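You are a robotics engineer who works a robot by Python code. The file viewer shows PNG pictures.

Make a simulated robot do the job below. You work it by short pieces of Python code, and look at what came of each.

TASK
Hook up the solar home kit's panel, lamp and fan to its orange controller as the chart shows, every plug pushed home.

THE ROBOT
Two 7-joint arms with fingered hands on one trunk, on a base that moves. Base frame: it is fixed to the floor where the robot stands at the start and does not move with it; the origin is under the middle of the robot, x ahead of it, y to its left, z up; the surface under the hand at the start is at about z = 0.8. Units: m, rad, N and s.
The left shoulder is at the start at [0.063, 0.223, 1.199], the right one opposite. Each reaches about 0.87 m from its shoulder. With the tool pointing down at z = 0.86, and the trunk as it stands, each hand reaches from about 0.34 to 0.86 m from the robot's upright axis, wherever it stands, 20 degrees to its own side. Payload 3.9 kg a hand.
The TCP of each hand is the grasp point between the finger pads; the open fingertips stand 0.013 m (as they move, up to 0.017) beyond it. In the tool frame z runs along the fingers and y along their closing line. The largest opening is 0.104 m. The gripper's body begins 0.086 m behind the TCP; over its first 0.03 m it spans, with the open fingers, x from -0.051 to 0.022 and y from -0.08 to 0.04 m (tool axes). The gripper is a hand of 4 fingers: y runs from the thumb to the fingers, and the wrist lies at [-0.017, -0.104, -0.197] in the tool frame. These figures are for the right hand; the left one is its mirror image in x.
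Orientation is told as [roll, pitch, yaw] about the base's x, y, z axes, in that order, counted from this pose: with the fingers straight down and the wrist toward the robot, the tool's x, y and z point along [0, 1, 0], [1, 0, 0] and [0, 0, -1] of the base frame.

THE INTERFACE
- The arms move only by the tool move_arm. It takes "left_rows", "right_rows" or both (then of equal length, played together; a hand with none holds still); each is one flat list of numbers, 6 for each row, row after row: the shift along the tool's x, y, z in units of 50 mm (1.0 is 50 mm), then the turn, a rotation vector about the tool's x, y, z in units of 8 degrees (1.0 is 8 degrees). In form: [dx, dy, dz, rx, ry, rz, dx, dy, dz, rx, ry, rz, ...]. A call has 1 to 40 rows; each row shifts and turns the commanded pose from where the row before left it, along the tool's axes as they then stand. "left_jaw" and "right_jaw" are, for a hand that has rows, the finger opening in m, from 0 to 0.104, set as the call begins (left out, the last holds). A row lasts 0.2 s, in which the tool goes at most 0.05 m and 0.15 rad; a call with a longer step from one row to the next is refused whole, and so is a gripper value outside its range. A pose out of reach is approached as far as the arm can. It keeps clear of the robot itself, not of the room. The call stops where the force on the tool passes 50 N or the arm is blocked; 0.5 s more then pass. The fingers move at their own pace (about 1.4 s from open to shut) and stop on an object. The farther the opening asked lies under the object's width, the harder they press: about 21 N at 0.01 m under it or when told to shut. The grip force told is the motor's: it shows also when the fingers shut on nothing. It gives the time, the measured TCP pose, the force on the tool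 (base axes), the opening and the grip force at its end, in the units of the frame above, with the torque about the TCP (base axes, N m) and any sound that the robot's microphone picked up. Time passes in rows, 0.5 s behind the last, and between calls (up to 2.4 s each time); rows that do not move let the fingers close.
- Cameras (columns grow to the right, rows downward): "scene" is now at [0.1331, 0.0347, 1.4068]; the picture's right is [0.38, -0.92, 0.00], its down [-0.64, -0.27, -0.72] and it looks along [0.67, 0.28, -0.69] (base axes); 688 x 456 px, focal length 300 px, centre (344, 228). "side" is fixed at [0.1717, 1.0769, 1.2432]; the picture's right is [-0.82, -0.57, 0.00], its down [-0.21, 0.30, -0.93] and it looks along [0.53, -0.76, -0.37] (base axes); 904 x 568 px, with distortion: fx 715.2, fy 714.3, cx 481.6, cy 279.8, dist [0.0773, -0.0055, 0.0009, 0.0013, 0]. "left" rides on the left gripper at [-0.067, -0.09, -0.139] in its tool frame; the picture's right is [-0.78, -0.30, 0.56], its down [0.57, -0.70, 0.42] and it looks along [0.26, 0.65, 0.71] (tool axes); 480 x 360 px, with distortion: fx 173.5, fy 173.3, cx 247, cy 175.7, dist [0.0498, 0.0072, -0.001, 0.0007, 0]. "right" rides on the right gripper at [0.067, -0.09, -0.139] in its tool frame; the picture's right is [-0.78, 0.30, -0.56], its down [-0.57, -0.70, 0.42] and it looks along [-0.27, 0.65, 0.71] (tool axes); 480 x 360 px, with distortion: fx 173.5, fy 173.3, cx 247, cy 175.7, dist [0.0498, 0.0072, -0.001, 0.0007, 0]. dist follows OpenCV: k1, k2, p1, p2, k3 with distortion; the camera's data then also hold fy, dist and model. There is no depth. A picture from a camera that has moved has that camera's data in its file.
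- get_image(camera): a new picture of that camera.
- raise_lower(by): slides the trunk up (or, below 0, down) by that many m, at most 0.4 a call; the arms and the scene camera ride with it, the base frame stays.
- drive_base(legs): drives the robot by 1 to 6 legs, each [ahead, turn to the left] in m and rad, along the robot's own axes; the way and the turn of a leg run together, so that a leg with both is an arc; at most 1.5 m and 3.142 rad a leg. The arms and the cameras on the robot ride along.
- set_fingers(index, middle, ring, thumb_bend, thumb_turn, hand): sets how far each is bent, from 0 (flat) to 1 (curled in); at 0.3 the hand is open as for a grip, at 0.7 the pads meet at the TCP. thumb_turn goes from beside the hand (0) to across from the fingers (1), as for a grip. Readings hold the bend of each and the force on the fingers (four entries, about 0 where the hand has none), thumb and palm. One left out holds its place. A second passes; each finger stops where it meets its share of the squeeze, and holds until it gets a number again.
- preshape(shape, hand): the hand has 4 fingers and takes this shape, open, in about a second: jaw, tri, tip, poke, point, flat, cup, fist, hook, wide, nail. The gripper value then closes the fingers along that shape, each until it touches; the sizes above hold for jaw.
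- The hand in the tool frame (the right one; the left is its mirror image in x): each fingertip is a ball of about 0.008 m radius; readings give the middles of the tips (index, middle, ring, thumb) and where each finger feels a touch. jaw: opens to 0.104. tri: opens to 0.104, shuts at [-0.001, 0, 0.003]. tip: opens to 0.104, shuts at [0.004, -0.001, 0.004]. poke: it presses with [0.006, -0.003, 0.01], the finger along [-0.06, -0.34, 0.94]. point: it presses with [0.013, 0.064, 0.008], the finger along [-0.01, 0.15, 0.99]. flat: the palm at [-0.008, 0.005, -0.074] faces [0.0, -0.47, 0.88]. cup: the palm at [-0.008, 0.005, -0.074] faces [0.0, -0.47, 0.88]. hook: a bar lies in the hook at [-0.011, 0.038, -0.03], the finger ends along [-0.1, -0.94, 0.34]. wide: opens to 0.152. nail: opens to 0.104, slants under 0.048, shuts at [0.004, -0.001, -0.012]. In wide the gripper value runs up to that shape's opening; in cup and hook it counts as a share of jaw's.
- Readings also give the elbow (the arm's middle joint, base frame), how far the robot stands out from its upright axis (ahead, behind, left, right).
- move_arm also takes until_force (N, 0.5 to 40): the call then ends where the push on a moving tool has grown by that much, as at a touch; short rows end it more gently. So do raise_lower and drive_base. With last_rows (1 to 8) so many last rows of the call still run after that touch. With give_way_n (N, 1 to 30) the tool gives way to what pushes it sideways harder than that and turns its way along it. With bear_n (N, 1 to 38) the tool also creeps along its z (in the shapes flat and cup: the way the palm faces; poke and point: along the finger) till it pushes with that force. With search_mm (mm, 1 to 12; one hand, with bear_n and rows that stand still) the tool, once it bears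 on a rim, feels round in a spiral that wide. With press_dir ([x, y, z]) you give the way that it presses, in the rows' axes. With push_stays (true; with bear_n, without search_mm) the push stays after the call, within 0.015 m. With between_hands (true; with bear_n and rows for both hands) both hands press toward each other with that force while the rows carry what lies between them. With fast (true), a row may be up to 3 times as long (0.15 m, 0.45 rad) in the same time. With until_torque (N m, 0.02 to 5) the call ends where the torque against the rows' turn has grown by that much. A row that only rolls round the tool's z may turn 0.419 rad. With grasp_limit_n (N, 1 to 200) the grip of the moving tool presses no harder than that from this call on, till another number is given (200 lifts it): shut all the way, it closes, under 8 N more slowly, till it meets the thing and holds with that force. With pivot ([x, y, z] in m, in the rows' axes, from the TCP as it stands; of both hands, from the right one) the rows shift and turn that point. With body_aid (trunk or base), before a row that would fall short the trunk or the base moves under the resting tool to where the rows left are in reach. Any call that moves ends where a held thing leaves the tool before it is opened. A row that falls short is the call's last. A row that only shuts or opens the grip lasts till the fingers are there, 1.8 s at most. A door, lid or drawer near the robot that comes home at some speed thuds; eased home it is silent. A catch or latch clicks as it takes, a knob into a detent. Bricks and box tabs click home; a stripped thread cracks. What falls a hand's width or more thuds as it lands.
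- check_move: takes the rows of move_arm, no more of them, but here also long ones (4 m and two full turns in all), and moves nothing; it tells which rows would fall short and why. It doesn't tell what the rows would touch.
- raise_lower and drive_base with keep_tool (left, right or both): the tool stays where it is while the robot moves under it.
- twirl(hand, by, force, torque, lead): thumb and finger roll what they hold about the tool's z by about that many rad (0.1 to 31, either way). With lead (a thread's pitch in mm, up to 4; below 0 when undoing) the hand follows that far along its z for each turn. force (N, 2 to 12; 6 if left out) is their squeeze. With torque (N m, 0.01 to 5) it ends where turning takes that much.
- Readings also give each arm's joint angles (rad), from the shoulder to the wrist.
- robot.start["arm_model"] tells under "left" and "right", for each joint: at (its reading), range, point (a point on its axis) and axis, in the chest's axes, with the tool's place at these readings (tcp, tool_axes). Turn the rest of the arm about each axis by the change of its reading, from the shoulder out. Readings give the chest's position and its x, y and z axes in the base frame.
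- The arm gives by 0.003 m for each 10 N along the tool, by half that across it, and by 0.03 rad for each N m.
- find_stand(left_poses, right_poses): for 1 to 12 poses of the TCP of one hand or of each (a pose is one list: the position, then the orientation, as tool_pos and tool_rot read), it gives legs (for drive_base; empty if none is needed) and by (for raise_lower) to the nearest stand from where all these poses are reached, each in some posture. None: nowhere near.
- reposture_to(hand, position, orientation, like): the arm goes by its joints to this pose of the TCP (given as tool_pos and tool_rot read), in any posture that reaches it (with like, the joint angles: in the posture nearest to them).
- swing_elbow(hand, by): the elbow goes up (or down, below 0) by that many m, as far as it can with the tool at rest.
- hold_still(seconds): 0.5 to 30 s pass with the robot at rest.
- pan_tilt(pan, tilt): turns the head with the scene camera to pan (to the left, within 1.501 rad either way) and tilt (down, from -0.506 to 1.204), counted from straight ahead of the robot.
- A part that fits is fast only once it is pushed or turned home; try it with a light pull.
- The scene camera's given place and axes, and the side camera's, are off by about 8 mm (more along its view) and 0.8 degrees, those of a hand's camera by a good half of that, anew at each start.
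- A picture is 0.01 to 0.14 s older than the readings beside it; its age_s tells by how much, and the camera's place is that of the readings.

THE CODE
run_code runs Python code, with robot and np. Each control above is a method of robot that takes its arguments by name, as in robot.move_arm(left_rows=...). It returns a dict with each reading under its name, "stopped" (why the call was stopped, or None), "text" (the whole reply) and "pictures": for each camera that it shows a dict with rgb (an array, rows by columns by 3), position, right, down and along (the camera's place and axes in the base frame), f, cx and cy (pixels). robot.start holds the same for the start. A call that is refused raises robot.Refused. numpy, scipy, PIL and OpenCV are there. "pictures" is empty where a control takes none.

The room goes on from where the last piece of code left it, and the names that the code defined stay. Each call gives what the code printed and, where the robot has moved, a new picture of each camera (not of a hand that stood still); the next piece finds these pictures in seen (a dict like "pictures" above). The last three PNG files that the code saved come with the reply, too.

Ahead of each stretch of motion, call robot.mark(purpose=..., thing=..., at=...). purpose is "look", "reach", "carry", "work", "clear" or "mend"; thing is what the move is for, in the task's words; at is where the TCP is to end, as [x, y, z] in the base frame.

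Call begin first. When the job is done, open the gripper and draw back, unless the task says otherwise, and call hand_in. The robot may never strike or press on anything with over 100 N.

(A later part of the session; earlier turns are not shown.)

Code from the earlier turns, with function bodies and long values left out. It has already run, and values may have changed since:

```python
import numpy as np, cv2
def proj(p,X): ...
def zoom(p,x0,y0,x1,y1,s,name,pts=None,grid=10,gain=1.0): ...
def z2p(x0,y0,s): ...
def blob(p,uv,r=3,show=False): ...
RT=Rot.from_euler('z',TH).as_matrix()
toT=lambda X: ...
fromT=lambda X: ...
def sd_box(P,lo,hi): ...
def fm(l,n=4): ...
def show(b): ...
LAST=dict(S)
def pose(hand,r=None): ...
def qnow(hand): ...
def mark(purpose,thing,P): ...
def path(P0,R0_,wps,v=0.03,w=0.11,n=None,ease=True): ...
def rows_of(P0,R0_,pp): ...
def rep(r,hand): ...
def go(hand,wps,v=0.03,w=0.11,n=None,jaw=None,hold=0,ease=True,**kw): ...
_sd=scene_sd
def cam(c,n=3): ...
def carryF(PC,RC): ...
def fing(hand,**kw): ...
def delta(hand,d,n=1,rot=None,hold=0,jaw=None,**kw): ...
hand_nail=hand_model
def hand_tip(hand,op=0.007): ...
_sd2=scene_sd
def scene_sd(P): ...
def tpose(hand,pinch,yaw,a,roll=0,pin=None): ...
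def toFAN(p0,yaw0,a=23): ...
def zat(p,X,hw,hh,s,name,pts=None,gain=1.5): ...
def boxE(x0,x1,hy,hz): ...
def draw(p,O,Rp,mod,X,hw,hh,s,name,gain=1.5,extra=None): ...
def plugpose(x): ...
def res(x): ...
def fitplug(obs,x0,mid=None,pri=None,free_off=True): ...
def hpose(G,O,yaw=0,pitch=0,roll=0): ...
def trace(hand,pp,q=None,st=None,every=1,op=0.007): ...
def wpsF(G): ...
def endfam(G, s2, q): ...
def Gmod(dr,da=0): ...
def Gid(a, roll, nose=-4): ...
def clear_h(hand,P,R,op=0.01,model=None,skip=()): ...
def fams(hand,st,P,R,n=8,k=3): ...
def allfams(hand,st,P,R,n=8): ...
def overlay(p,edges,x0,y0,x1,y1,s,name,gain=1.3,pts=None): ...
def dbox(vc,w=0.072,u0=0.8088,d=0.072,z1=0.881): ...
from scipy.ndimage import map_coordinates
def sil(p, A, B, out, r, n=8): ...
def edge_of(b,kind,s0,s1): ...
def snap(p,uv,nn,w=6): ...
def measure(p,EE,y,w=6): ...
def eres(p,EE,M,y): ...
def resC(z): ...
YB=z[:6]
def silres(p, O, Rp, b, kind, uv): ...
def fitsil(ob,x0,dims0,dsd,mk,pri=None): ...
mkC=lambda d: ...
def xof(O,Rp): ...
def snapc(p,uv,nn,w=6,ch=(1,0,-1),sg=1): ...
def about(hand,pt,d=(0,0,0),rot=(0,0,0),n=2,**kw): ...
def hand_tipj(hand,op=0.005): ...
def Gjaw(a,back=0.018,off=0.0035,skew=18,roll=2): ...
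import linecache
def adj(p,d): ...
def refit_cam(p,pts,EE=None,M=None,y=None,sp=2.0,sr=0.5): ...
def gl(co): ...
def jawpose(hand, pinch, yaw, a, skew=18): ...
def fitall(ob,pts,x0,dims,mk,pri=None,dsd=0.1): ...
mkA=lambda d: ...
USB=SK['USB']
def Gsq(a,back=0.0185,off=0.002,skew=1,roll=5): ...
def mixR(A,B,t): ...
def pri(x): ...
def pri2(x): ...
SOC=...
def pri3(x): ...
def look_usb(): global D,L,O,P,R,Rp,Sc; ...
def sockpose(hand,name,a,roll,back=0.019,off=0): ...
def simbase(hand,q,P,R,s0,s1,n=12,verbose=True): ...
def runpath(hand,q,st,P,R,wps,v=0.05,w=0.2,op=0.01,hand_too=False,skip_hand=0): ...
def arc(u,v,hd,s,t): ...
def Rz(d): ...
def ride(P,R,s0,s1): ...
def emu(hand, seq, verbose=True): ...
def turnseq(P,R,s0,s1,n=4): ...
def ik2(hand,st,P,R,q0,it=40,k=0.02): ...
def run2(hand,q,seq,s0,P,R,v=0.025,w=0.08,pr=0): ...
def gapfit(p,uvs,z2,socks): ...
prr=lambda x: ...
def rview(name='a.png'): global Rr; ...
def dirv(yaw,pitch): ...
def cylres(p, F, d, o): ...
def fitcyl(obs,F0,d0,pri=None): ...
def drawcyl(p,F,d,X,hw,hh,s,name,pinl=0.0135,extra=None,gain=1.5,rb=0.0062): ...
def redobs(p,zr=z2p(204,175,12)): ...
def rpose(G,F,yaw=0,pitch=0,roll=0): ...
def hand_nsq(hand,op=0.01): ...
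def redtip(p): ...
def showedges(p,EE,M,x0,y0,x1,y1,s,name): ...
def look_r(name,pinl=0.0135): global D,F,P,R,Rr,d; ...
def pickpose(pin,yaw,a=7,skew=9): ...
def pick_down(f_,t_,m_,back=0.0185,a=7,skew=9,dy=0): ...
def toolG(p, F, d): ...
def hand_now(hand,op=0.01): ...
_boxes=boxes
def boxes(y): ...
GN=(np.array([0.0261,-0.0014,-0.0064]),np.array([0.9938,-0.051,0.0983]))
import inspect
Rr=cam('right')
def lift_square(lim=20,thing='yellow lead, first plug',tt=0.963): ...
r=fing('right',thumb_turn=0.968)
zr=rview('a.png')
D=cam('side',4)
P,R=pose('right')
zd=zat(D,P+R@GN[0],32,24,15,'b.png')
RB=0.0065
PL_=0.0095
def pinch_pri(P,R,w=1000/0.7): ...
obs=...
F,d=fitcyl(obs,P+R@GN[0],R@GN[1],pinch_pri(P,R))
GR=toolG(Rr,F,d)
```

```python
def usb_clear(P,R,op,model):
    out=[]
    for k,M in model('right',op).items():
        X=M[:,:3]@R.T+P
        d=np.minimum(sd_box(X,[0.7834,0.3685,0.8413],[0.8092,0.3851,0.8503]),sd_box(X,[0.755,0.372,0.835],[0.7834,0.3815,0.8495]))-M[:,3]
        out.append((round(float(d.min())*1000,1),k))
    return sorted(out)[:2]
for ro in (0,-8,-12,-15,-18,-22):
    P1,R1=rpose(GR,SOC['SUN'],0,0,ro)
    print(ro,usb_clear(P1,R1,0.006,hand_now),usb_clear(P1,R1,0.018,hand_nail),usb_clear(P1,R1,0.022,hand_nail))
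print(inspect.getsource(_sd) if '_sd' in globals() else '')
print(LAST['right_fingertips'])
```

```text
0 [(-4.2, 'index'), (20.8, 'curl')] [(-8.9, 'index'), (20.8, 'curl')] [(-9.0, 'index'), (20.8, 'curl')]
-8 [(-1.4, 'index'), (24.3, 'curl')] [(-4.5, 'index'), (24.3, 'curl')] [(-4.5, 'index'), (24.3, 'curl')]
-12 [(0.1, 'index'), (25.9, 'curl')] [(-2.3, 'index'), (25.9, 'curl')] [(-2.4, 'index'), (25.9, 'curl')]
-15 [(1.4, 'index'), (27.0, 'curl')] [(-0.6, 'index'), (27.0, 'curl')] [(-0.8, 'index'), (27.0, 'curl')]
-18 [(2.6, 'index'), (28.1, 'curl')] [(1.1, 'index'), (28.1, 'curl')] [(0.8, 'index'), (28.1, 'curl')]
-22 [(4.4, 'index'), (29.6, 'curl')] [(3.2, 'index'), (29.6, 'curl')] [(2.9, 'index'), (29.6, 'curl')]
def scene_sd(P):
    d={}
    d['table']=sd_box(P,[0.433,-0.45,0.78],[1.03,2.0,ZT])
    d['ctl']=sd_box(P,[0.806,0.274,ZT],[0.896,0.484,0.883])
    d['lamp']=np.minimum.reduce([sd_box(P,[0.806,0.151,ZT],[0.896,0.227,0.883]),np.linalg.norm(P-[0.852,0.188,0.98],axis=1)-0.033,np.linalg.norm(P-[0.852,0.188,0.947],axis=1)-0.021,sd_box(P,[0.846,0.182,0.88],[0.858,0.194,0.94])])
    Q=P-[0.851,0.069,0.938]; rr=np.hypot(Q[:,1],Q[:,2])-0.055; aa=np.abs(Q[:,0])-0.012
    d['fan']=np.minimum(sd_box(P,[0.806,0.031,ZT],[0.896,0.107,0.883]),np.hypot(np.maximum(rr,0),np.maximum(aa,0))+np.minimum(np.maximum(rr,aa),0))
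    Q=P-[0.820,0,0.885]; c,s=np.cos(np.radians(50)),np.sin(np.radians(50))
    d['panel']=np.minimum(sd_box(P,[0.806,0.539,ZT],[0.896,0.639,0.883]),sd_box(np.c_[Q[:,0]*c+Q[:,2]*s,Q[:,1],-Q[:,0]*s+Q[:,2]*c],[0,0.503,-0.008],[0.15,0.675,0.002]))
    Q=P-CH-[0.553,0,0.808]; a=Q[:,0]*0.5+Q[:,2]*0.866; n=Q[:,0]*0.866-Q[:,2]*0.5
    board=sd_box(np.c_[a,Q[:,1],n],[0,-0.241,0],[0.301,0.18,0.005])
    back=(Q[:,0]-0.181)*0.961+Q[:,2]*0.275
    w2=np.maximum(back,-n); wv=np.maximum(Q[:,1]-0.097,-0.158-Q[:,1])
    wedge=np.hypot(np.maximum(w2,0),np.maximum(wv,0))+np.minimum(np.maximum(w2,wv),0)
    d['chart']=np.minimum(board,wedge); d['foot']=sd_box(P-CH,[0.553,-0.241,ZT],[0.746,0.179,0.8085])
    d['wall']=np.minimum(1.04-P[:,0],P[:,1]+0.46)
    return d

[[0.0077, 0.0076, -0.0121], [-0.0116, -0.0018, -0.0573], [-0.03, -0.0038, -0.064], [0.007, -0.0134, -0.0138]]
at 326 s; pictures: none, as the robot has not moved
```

```python
P,R=pose('right'); RO=-16
W=[rpose(GR,[0.585,0.42,0.865],66,0,-3),rpose(GR,[0.68,0.435,0.885],30,0,-10),rpose(GR,SOC['SUN']+[-0.055,0.004,0.02],3,0,RO),rpose(GR,SOC['SUN']+[-0.028,0,0.003],0,0,RO),rpose(GR,SOC['SUN']-[0.017,0,0],0,0,RO)]
pp=path(P,R,W,0.022,0.11); print(len(pp),min(clear_h('right',*w,0.006,hand_now)[0] for w in pp[2:]))
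t=robot.check_move(right_rows=rows_of(P,R,pp))['text'].split('\n')[0]; print(t)
st=(0.2219,0.168,79.6,1.3352)
print(run2('right',qnow('right'),[(st,)+w for w in W],st,P,R,pr=1)[1:])
```

```text
17 (0.024044497097963857, 'index', 'ctl')
every row is in reach
0 [ 0.83  1.14 -1.67  2.02 -2.36  1.65  0.03] (0.168, 'elbow/chart') [0.71 0.32 1.26] min so far (0.1581, 'elbow/chart', 0) 0.36 0.07
1 [ 0.82  1.2  -1.5   1.65 -1.94  1.71  0.07] (0.1719, 'elbow/chart') [0.72 0.31 1.27] min so far (0.1581, 'elbow/chart', 0) 0.3 0.07
2 [ 0.77  1.13 -1.46  1.15 -1.68  1.75 -0.  ] (0.1006, 'hous/panel') [0.71 0.32 1.25] min so far (0.1006, 'hous/panel', 2) 0.26 0.08
3 [ 0.75  1.08 -1.47  0.98 -1.66  1.72 -0.08] (0.0664, 'hous/panel') [0.7  0.32 1.24] min so far (0.0664, 'hous/panel', 3) 0.26 0.09
4 [ 0.75  1.07 -1.47  0.93 -1.67  1.71 -0.12] (0.0578, 'hous/panel') [0.7  0.33 1.24] min so far (0.0578, 'hous/panel', 4) 0.26 0.09
(0.2610484331444667, (0.0578, 'hous/panel', 4), np.float64(0.08546640467604483))
at 326 s; pictures: scene, side
```

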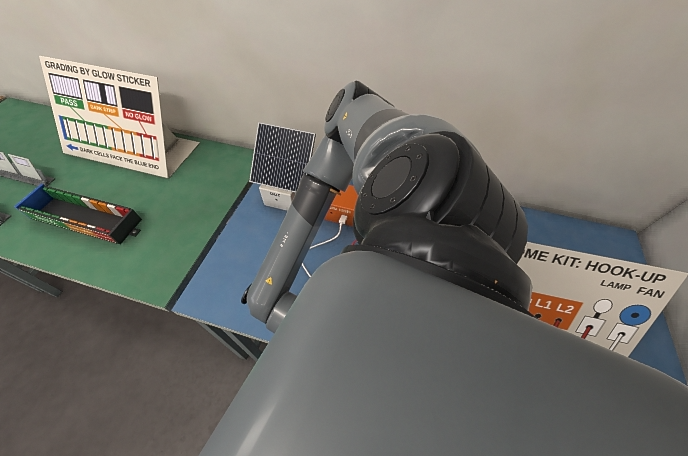

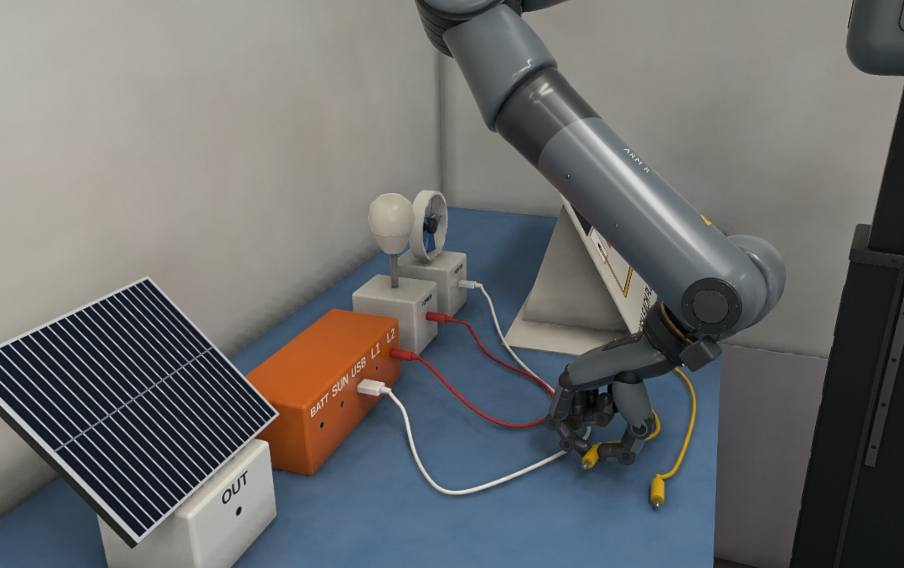

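```python
DREF=cam('side',10); UVS={}
for n in ('SUN','BATT','OUT'):
    u=proj(DREF,fromT(SOC[n])); UVS[n]=blob(DREF,u,5 if n!='OUT' else 7); print(n,np.round(u,2),np.round(UVS[n],2))
mark('carry','yellow lead, first plug',W[-1][0])
r=go('right',W,v=0.022,w=0.11,hold=1)
Rr=cam('right',4); D=cam('side',6); P,R=pose('right'); F,d=P+R@GR[0],R@GR[1]; print(F-SOC['SUN'],d,LAST['right_fingertips'])
zd=zat(D,SOC['SUN']-[0.012,0,0],20,15,24,'b.png',gain=1.6); zoom(Rr,190,165,270,235,12,'a.png',gain=1.5); zr=z2p(190,165,12)
```

```text
SUN [341.56 403.69] [341.67 403.6 ]
BATT [321.53 424.34] [321.52 424.48]
OUT [238.29 510.45] [238.3  510.58]
t 330.0 stopped None right P [0.7684 0.4106 0.834 ] F [-0.4  0.3 -0.1] M [-0.   -0.04  0.03] open 0.006 grip 17.7 q [0.724, 1.072, -1.435, 0.944, -1.691, 1.712, -0.117] elbow [0.702 0.321 1.233] ff [17.3, 0.0, 0.0, 0.0, 18.0, 0.0]
   ['right_touch: [[0.0078, 0.0027, -0.009], -, -, [0.0054, -0.0071, -0.0119]]', "right joints allow a turn about the tool's z of: [2.967, -2.967]"]
[-0.0161 -0.0008 -0.0015] [1.     0.0022 0.0011] [[0.0077, 0.0076, -0.0121], [-0.0116, -0.0018, -0.0573], [-0.03, -0.0038, -0.064], [0.007, -0.0134, -0.0138]]
b.png z2p (332, 390, 24)
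at 330 s; pictures: scene, right, side, b.png, a.png
```

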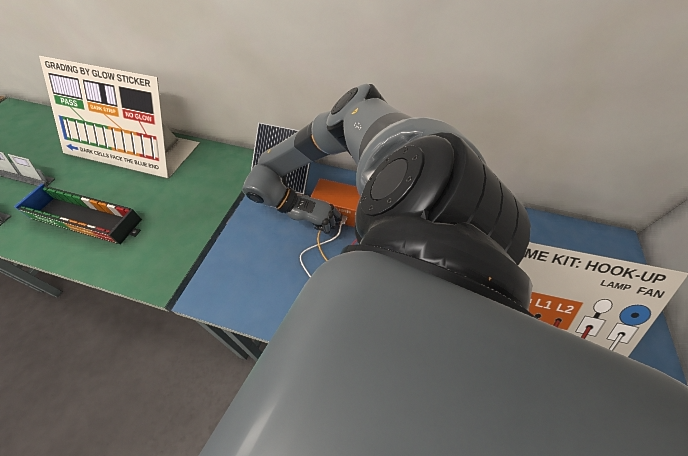

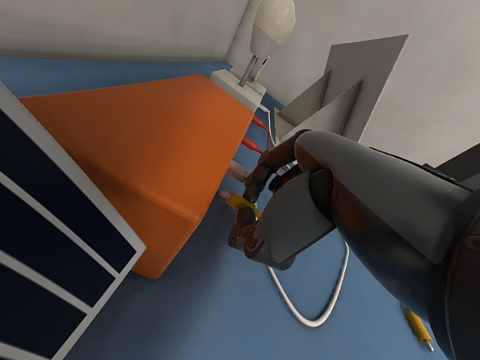

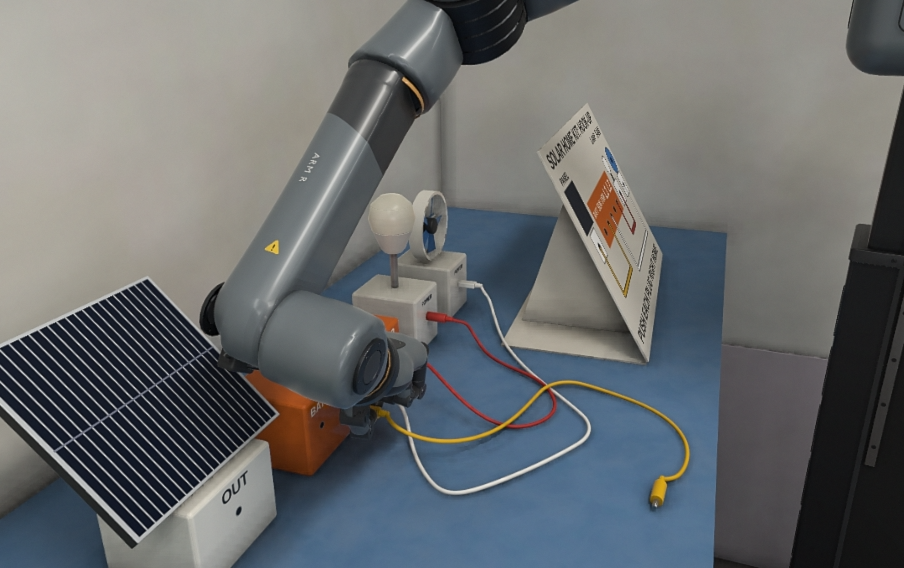

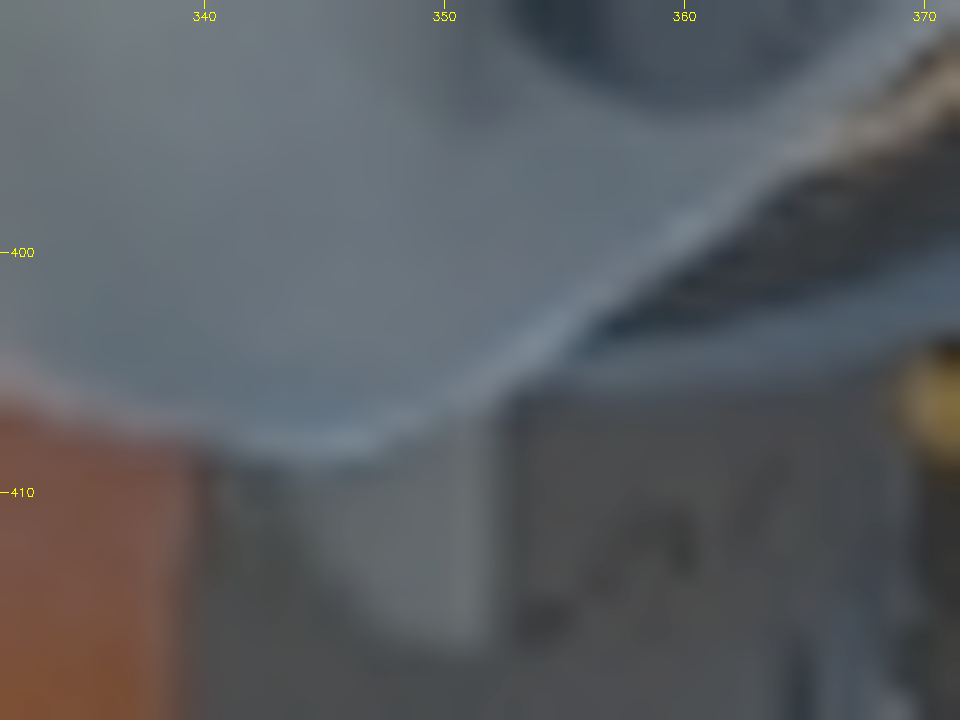

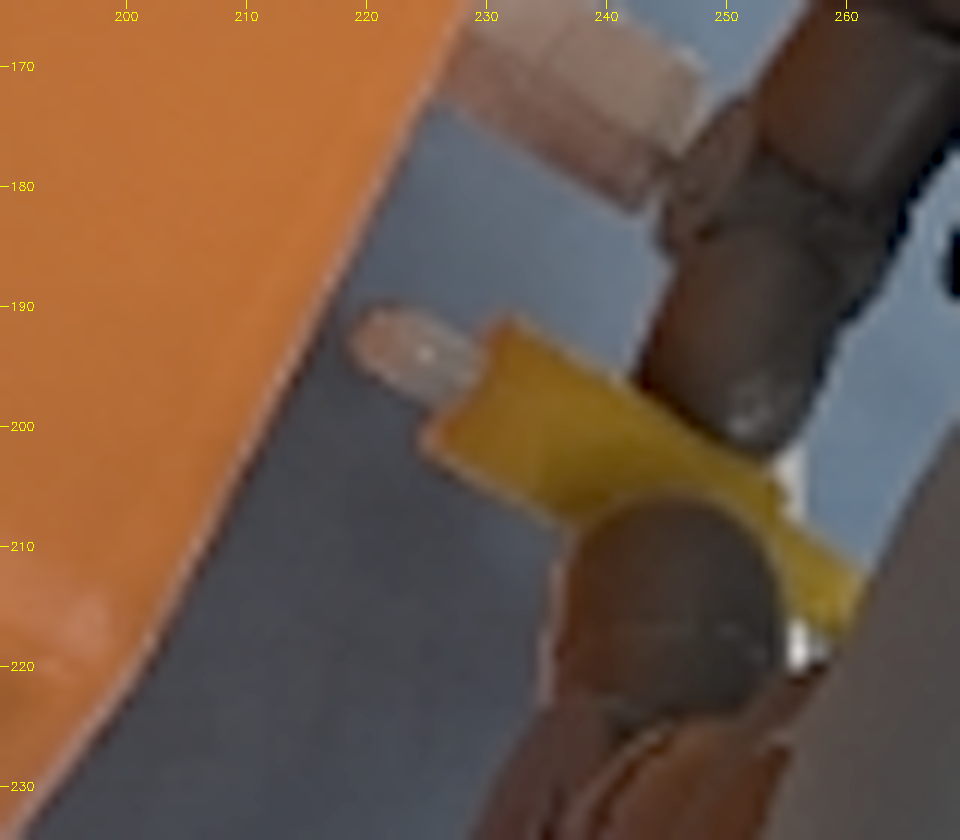

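```python
Sc=cam('scene',8)
zd=drawcyl(D,F,d,F-0.03*d,30,22,16,'a.png',pinl=PL_,rb=RB,extra=[SOC['BATT'],SOC['SUN']])
zs=drawcyl(Sc,F,d,F-0.01*d,22,17,22,'b.png',pinl=PL_,rb=RB,extra=[SOC['BATT'],SOC['SUN'],SOC['USB']])
zoom(Rr,60,50,320,320,4,'c.png',gain=1.5,grid=20)
print(toT(Rr['position']))
```

```text
a.png z2p (352, 390, 16)
b.png z2p (306, 202, 22)
[0.8174 0.5326 0.9496]
at 330 s; pictures: a.png, b.png, c.png
```

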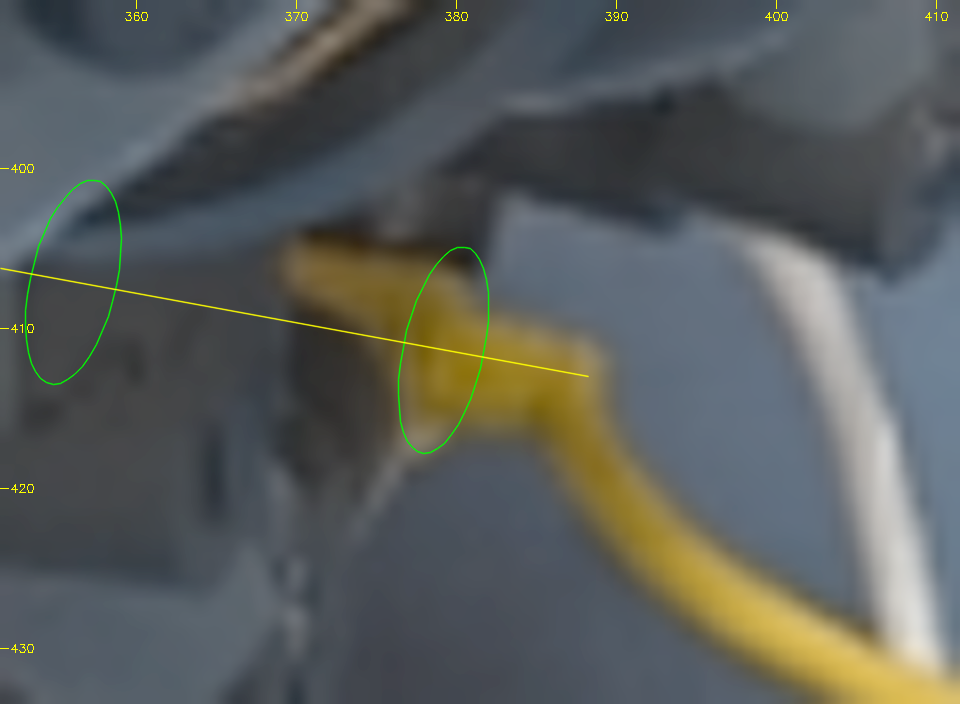

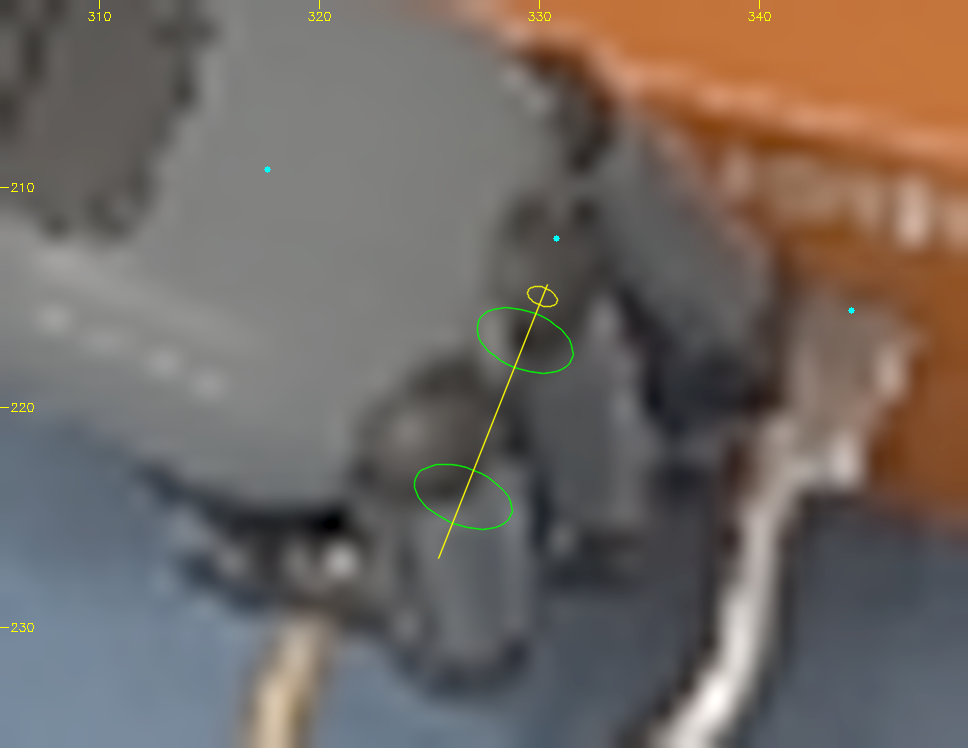

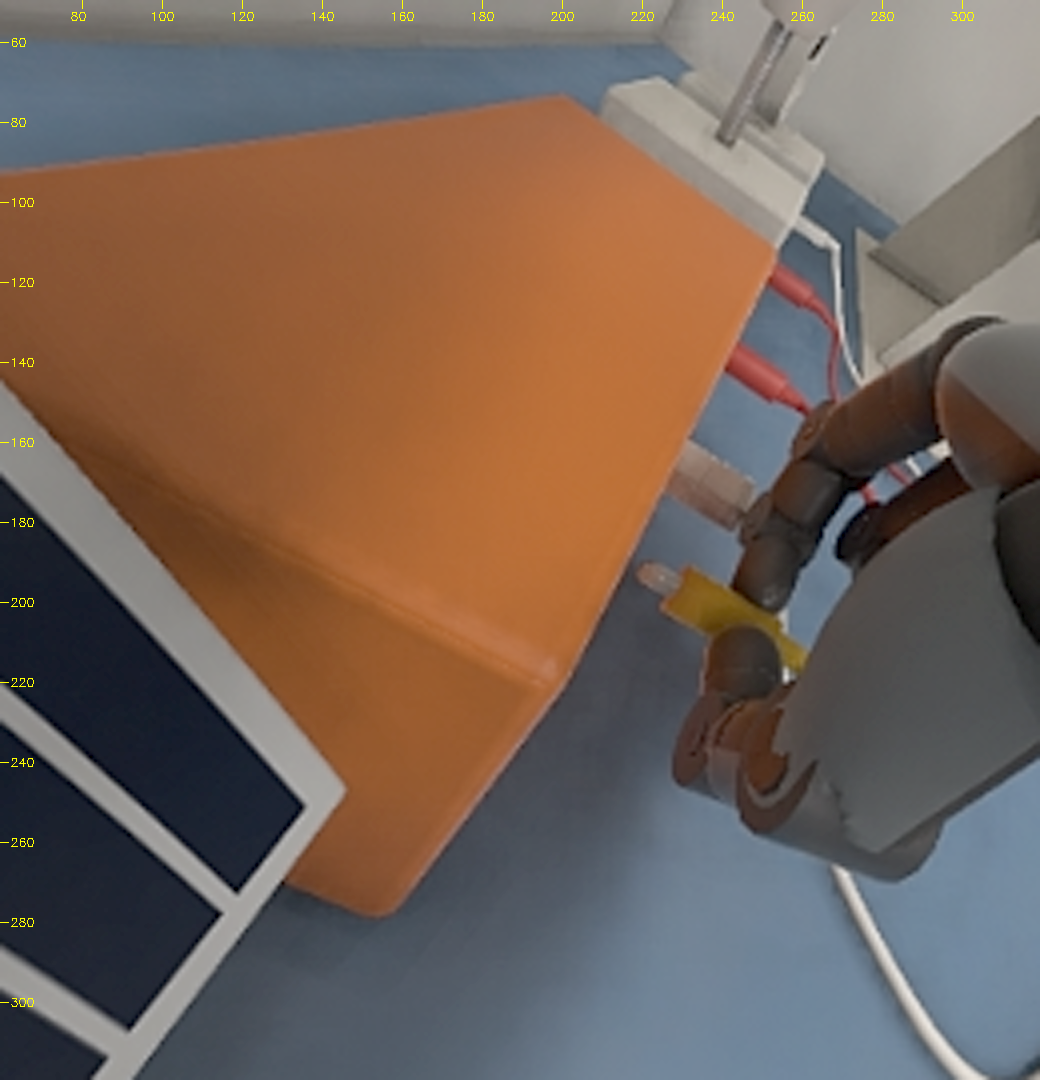

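```python
EE4=[('ctl','-*+',0.28,0.40),('ctl','-*+',0.43,0.485),('ctl','-+*',0.812,0.87),('ctl','*+-',0.815,0.828),('ctl','*-+',0.815,0.89),('usb','*-+',0.788,0.803),('usb','*+-',0.788,0.803),('lamp','-*+',0.155,0.218),('lamp','*-+',0.815,0.83)]
M=measure(Rr,EE4,YB,w=3); print([np.round(e.mean(),2) for e in eres(Rr,EE4,M,YB)],[np.round(e.std(),2) for e in eres(Rr,EE4,M,YB)])
showedges(Rr,EE4,M,110,55,290,290,4,'a.png')
Rq=refit_cam(Rr,[],EE4,M,YB); print([np.round(e.mean(),2) for e in eres(Rq,EE4,M,YB)])
def bygrip(Rq,G):
    Mx=(RT.T@np.c_[Rq['right'],Rq['down'],Rq['along']])@np.c_[Rr['tool']['right'],Rr['tool']['down'],Rr['tool']['along']].T
    return toT(Rq['position'])+Mx@(G[0]-Rr['tool']['position']),Mx@G[1]
Fc,dc=bygrip(Rq,GR); print('by grip',(Fc-SOC['SUN'])*1000,dc)
_=drawcyl(Rq,Fc,dc,Fc-0.008*dc,36,30,13,'b.png',pinl=PL_,rb=RB,extra=[SOC['SUN']-[x,0,0] for x in np.arange(0,0.06,0.005)])
```

```text
[np.float64(1.2), np.float64(1.26), np.float64(-1.72), np.float64(-0.13), np.float64(-1.85), np.float64(0.65), np.float64(-0.7), np.float64(0.54), np.float64(0.33)] [np.float64(0.1), np.float64(0.72), np.float64(1.49), np.float64(1.79), np.float64(0.45), np.float64(0.11), np.float64(1.22), np.float64(0.12), np.float64(0.04)]
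cam adj [-0.89  1.05 -2.1  -0.55 -0.11  0.5 ] rms 1.73
[np.float64(0.39), np.float64(1.24), np.float64(-1.05), np.float64(0.19), np.float64(-1.53), np.float64(0.26), np.float64(-0.26), np.float64(-0.61), np.float64(1.16)]
by grip [-16.3895  -1.1442  -2.1418] [0.9999 0.0103 0.0026]
b.png z2p (200, 170, 13)
at 330 s; pictures: a.png, b.png
```

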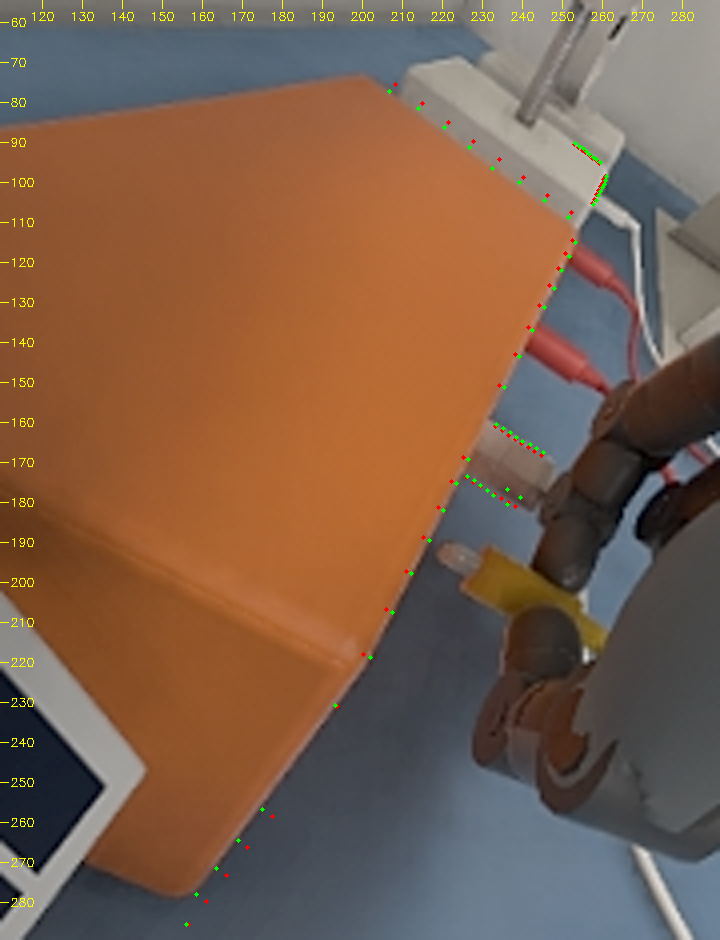

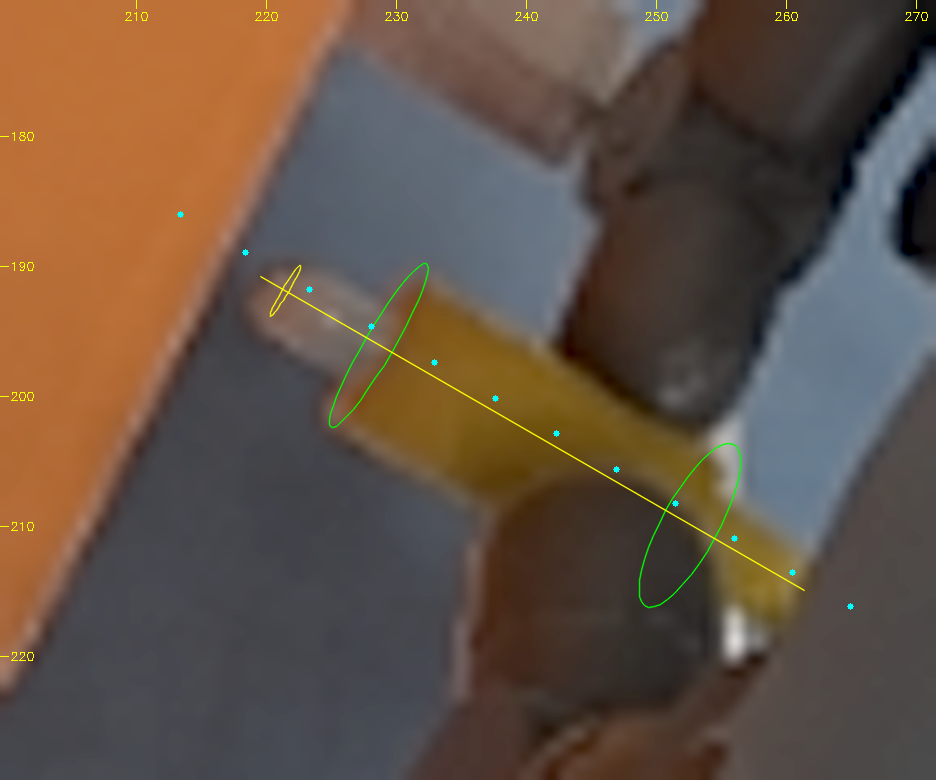

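```python
CTL=[0.2667,0.4867,0.8094,0.899]
def boxes(y):
    b=_boxes(y); z0,z1,r=b['lamp'][4:7]
    b['ctl']=(CTL[2]+y[5]/1000,CTL[3],CTL[0],CTL[1],z0,z1,r); b['usb']=(USB[0]-0.0258,USB[0],USB[1]-0.0083,USB[1]+0.0083,USB[2]-0.0045,USB[2]+0.0045,0.0012); return b
print(boxes(YB))
EDc=[('ctl','*-+',0.82,0.89),('ctl','+*+',0.28,0.40),('ctl','--*',0.855,0.875),('ctl','--*',0.81,0.83),('ctl','*+-',0.815,0.84),('ctl','-*-',0.28,0.48)]
Md=measure(DREF,EDc,YB,w=4); print([np.round(e.mean(),2) for e in eres(DREF,EDc,Md,YB)],[np.round(e.std(),2) for e in eres(DREF,EDc,Md,YB)])
showedges(DREF,EDc,Md,235,295,415,485,5,'a.png')
M=measure(Rr,EE4,YB,w=4); print([np.round(e.mean(),2) for e in eres(Rr,EE4,M,YB)],[np.round(e.std(),2) for e in eres(Rr,EE4,M,YB)])
showedges(Rr,EE4,M,110,55,290,290,4,'b.png')
```

```text
{'fan': (np.float64(0.8092499324001251), 0.9, np.float64(0.028874177368678984), np.float64(0.10352582263132101), np.float64(0.8020883714422388), np.float64(0.8806878077976628), np.float64(0.0026865683199024963)), 'lamp': (np.float64(0.8093499324001251), 0.9, np.float64(0.14919223889711758), np.float64(0.22380776110288242), np.float64(0.8020883714422388), np.float64(0.8806878077976628), np.float64(0.0026865683199024963)), 'ctl': (np.float64(0.8099499324001251), 0.899, 0.2667, 0.4867, np.float64(0.8020883714422388), np.float64(0.8806878077976628), np.float64(0.0026865683199024963)), 'usb': (np.float64(0.7834449708430989), np.float64(0.809244970843099), np.float64(0.36850849117885076), np.float64(0.3851084911788507), np.float64(0.8412553095524715), np.float64(0.8502553095524714), 0.0012)}
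[np.float64(-1.49), np.float64(-0.04), np.float64(-1.66), np.float64(-0.26), np.float64(-4.0), np.float64(0.4)] [np.float64(0.32), np.float64(0.05), np.float64(1.43), np.float64(2.38), np.float64(0.0), np.float64(1.29)]
[np.float64(1.2), np.float64(1.26), np.float64(-0.83), np.float64(0.7), np.float64(-0.25), np.float64(0.65), np.float64(-0.7), np.float64(0.54), np.float64(0.33)] [np.float64(0.1), np.float64(0.72), np.float64(1.21), np.float64(2.15), np.float64(0.64), np.float64(0.11), np.float64(1.22), np.float64(0.12), np.float64(0.04)]
at 330 s; pictures: a.png, b.png
```

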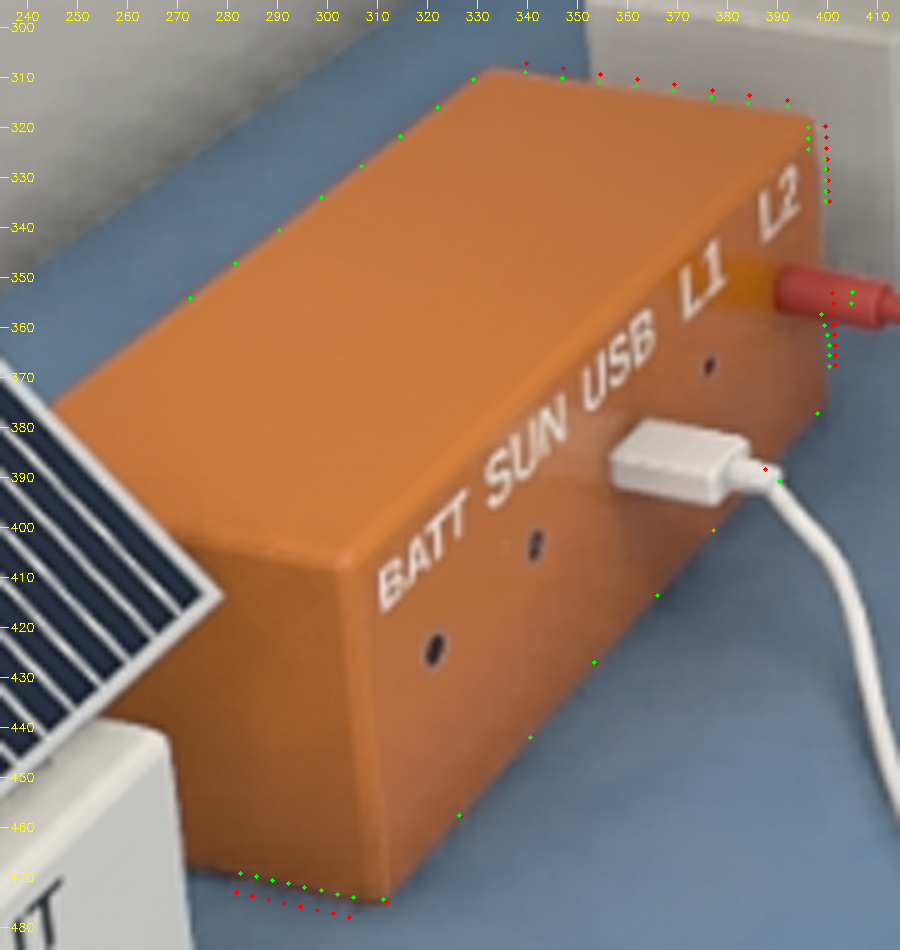

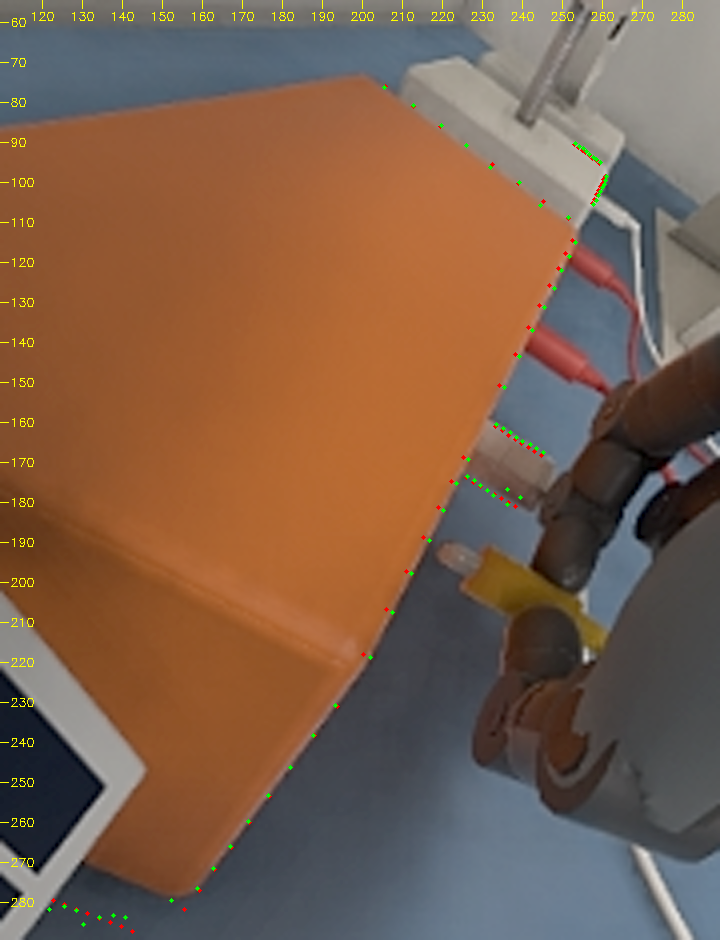

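```python
def snap2(p,uv,nn,w=3):
    g=p['rgb'].astype(float); s=np.arange(-w,w+0.01,0.1); o=[]
    for a_,n_ in zip(uv,nn):
        tt=np.array([-n_[1],n_[0]]); pr=0
        for k in(-1.5,-0.5,0.5,1.5):
            X=a_+k*tt+s[:,None]*n_; pr=pr+np.array([map_coordinates(g[...,c],[X[:,1],X[:,0]],order=3,mode='nearest',prefilter=False) for c in range(3)])
        d=np.linalg.norm(np.gradient(pr,axis=1),axis=0); wgt=np.clip(d-0.6*d.max(),0,None); o.append(a_+(s@wgt/wgt.sum())*n_)
    return np.array(o)
def measure2(p,EE,y,w=3): return [snap2(p,*sil(p,*edge_of(boxes(y)[b],k,s0,s1)),w=w) for b,k,s0,s1 in EE]
CTL=[0.2727,0.4807,0.8094,0.899]
EDc=[('ctl','*-+',0.82,0.89),('ctl','+*+',0.28,0.40),('ctl','--*',0.862,0.875),('ctl','--*',0.808,0.818),('ctl','*+-',0.815,0.84),('ctl','-*-',0.37,0.47),('usb','*-+',0.788,0.803),('usb','*+-',0.788,0.803)]
Md=measure2(DREF,EDc,YB,w=3); print([np.round(e.mean(),2) for e in eres(DREF,EDc,Md,YB)],[np.round(e.std(),2) for e in eres(DREF,EDc,Md,YB)])
showedges(DREF,EDc,Md,235,295,415,485,5,'a.png')
EE4=[('ctl','-*+',0.28,0.40),('ctl','-*+',0.43,0.475),('ctl','-+*',0.808,0.87),('ctl','*+-',0.815,0.828),('ctl','*-+',0.815,0.89),('ctl','+*+',0.28,0.36),('usb','*-+',0.788,0.801),('usb','*+-',0.788,0.801),('lamp','-*+',0.155,0.218),('lamp','*-+',0.815,0.83)]
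M=measure2(Rr,EE4,YB,w=3); print([np.round(e.mean(),2) for e in eres(Rr,EE4,M,YB)],[np.round(e.std(),2) for e in eres(Rr,EE4,M,YB)])
showedges(Rr,EE4,M,90,55,290,290,4,'b.png')
```

```text
[np.float64(0.07), np.float64(-0.04), np.float64(0.21), np.float64(0.21), np.float64(1.29), np.float64(0.0), np.float64(-0.26), np.float64(-0.1)] [np.float64(0.16), np.float64(0.06), np.float64(0.18), np.float64(0.01), np.float64(0.09), np.float64(0.06), np.float64(0.1), np.float64(0.07)]
[np.float64(1.16), np.float64(1.54), np.float64(1.22), np.float64(0.18), np.float64(0.53), np.float64(-0.4), np.float64(0.45), np.float64(-0.95), np.float64(0.57), np.float64(0.44)] [np.float64(0.09), np.float64(0.14), np.float64(0.25), np.float64(0.05), np.float64(0.08), np.float64(0.04), np.float64(0.19), np.float64(0.04), np.float64(0.09), np.float64(0.09)]
at 330 s; pictures: a.png, b.png
```

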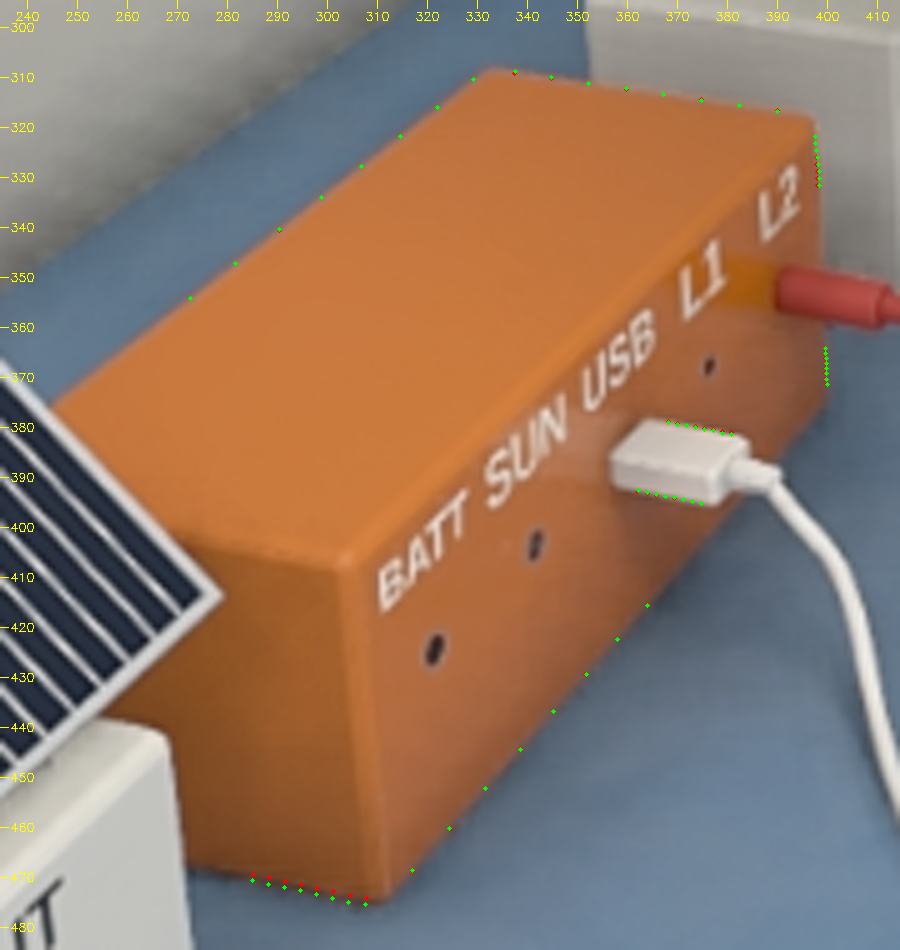

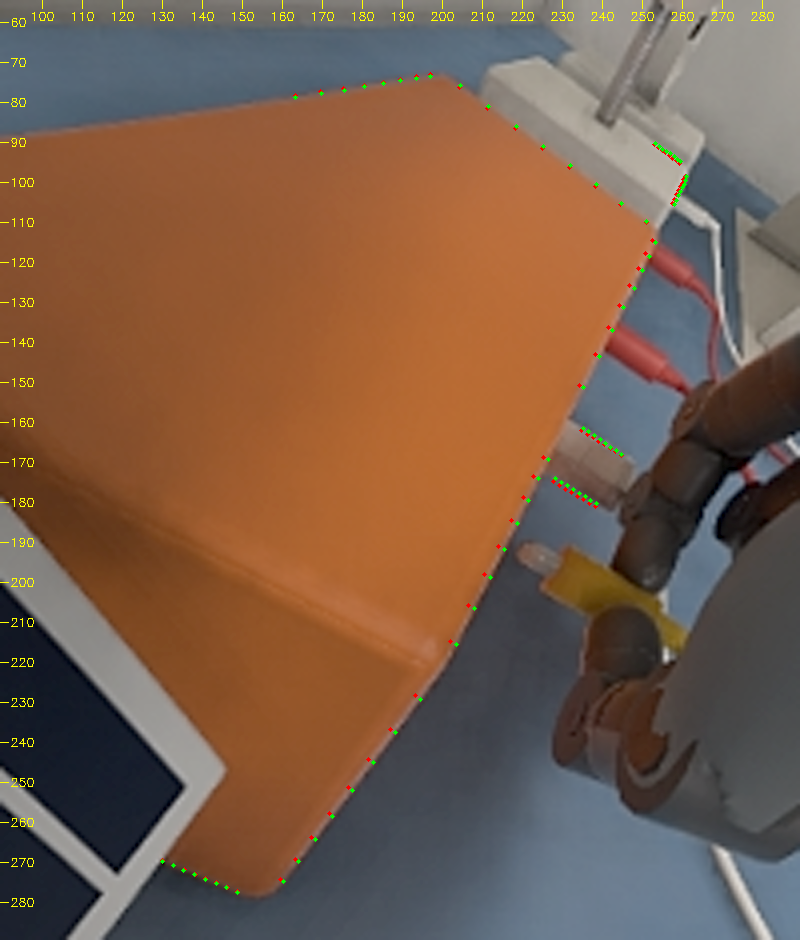

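```python
CTL=[0.2722,0.4820,0.8092,0.899]
Rq=refit_cam(Rr,[],EE4,M,YB); print([np.round(e.mean(),2) for e in eres(Rq,EE4,M,YB)])
Fc,dc=bygrip(Rq,GR); print('by grip',(Fc-SOC['SUN'])*1000,dc)
obs=[(Rq,('sil',zr(*uv),RB),1) for uv in((520,315),(635,380),(785,478),(422,445),(555,525))]+[(Rq,('pt',zr(352,333),0.0100),1),(Rq,('pt',zr(462,379),0),0.7),(Rq,('sil',zr(430,312),0.00275),0.7),(Rq,('sil',zr(390,384),0.00275),0.7)]
obs+=[(D,('sil',zd(*uv),RB),1) for uv in((310,236),(440,262))]+[(D,('pt',zd(585,380),-0.0355),0.7),(D,('sil',zd(420,450),RB),0.5)]
cP=Fc-dc*0.0192
F1,d1=fitcyl(obs,Fc,dc,lambda F,d:np.r_[np.cross(d,dc)*57.3/3*0.3,(F-d*0.0192-cP)*1000/0.7*0.3])
print('front-socket',(F1-SOC['SUN'])*1000,'tip-socket',(F1+0.01*d1-SOC['SUN'])*1000)
_=drawcyl(Rq,F1,d1,Fc-0.008*dc,36,30,13,'b.png',pinl=0.01,rb=RB,extra=[SOC['SUN']-[x,0,0] for x in np.arange(0,0.06,0.005)])
_=drawcyl(D,F1,d1,F-0.03*d,30,22,16,'a.png',pinl=PL_,rb=RB,extra=[SOC['SUN']-[x,0,0] for x in np.arange(0,0.06,0.005)])
```

```text
cam adj [ 0.64  1.02 -0.01  0.07  0.11  0.12] rms 0.22
[np.float64(0.13), np.float64(0.05), np.float64(-0.09), np.float64(0.03), np.float64(-0.08), np.float64(-0.04), np.float64(-0.17), np.float64(-0.24), np.float64(-0.13), np.float64(0.08)]
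by grip [-16.0262   0.107   -1.2323] [ 1.      0.0038 -0.0011]
fit [793.1 416.2 843.2  -0.9  -1.3] sd [0.2 0.8 0.7 1.9 1.7] 
res [-0.   0.1 -0.7 -0.9 -0.6  0.2 -1.1  0.4  0.3  0.4  0.1 -0.2 -0.4 -0.1  0.2 -0.4  0.  -0.1  0.1 -0.2 -0.2 -0.4]
front-socket [-16.4894  -0.6863  -2.5573] tip-socket [-6.4931 -0.8363 -2.785 ]
b.png z2p (200, 170, 13)
a.png z2p (352, 390, 16)
at 330 s; pictures: b.png, a.png
```

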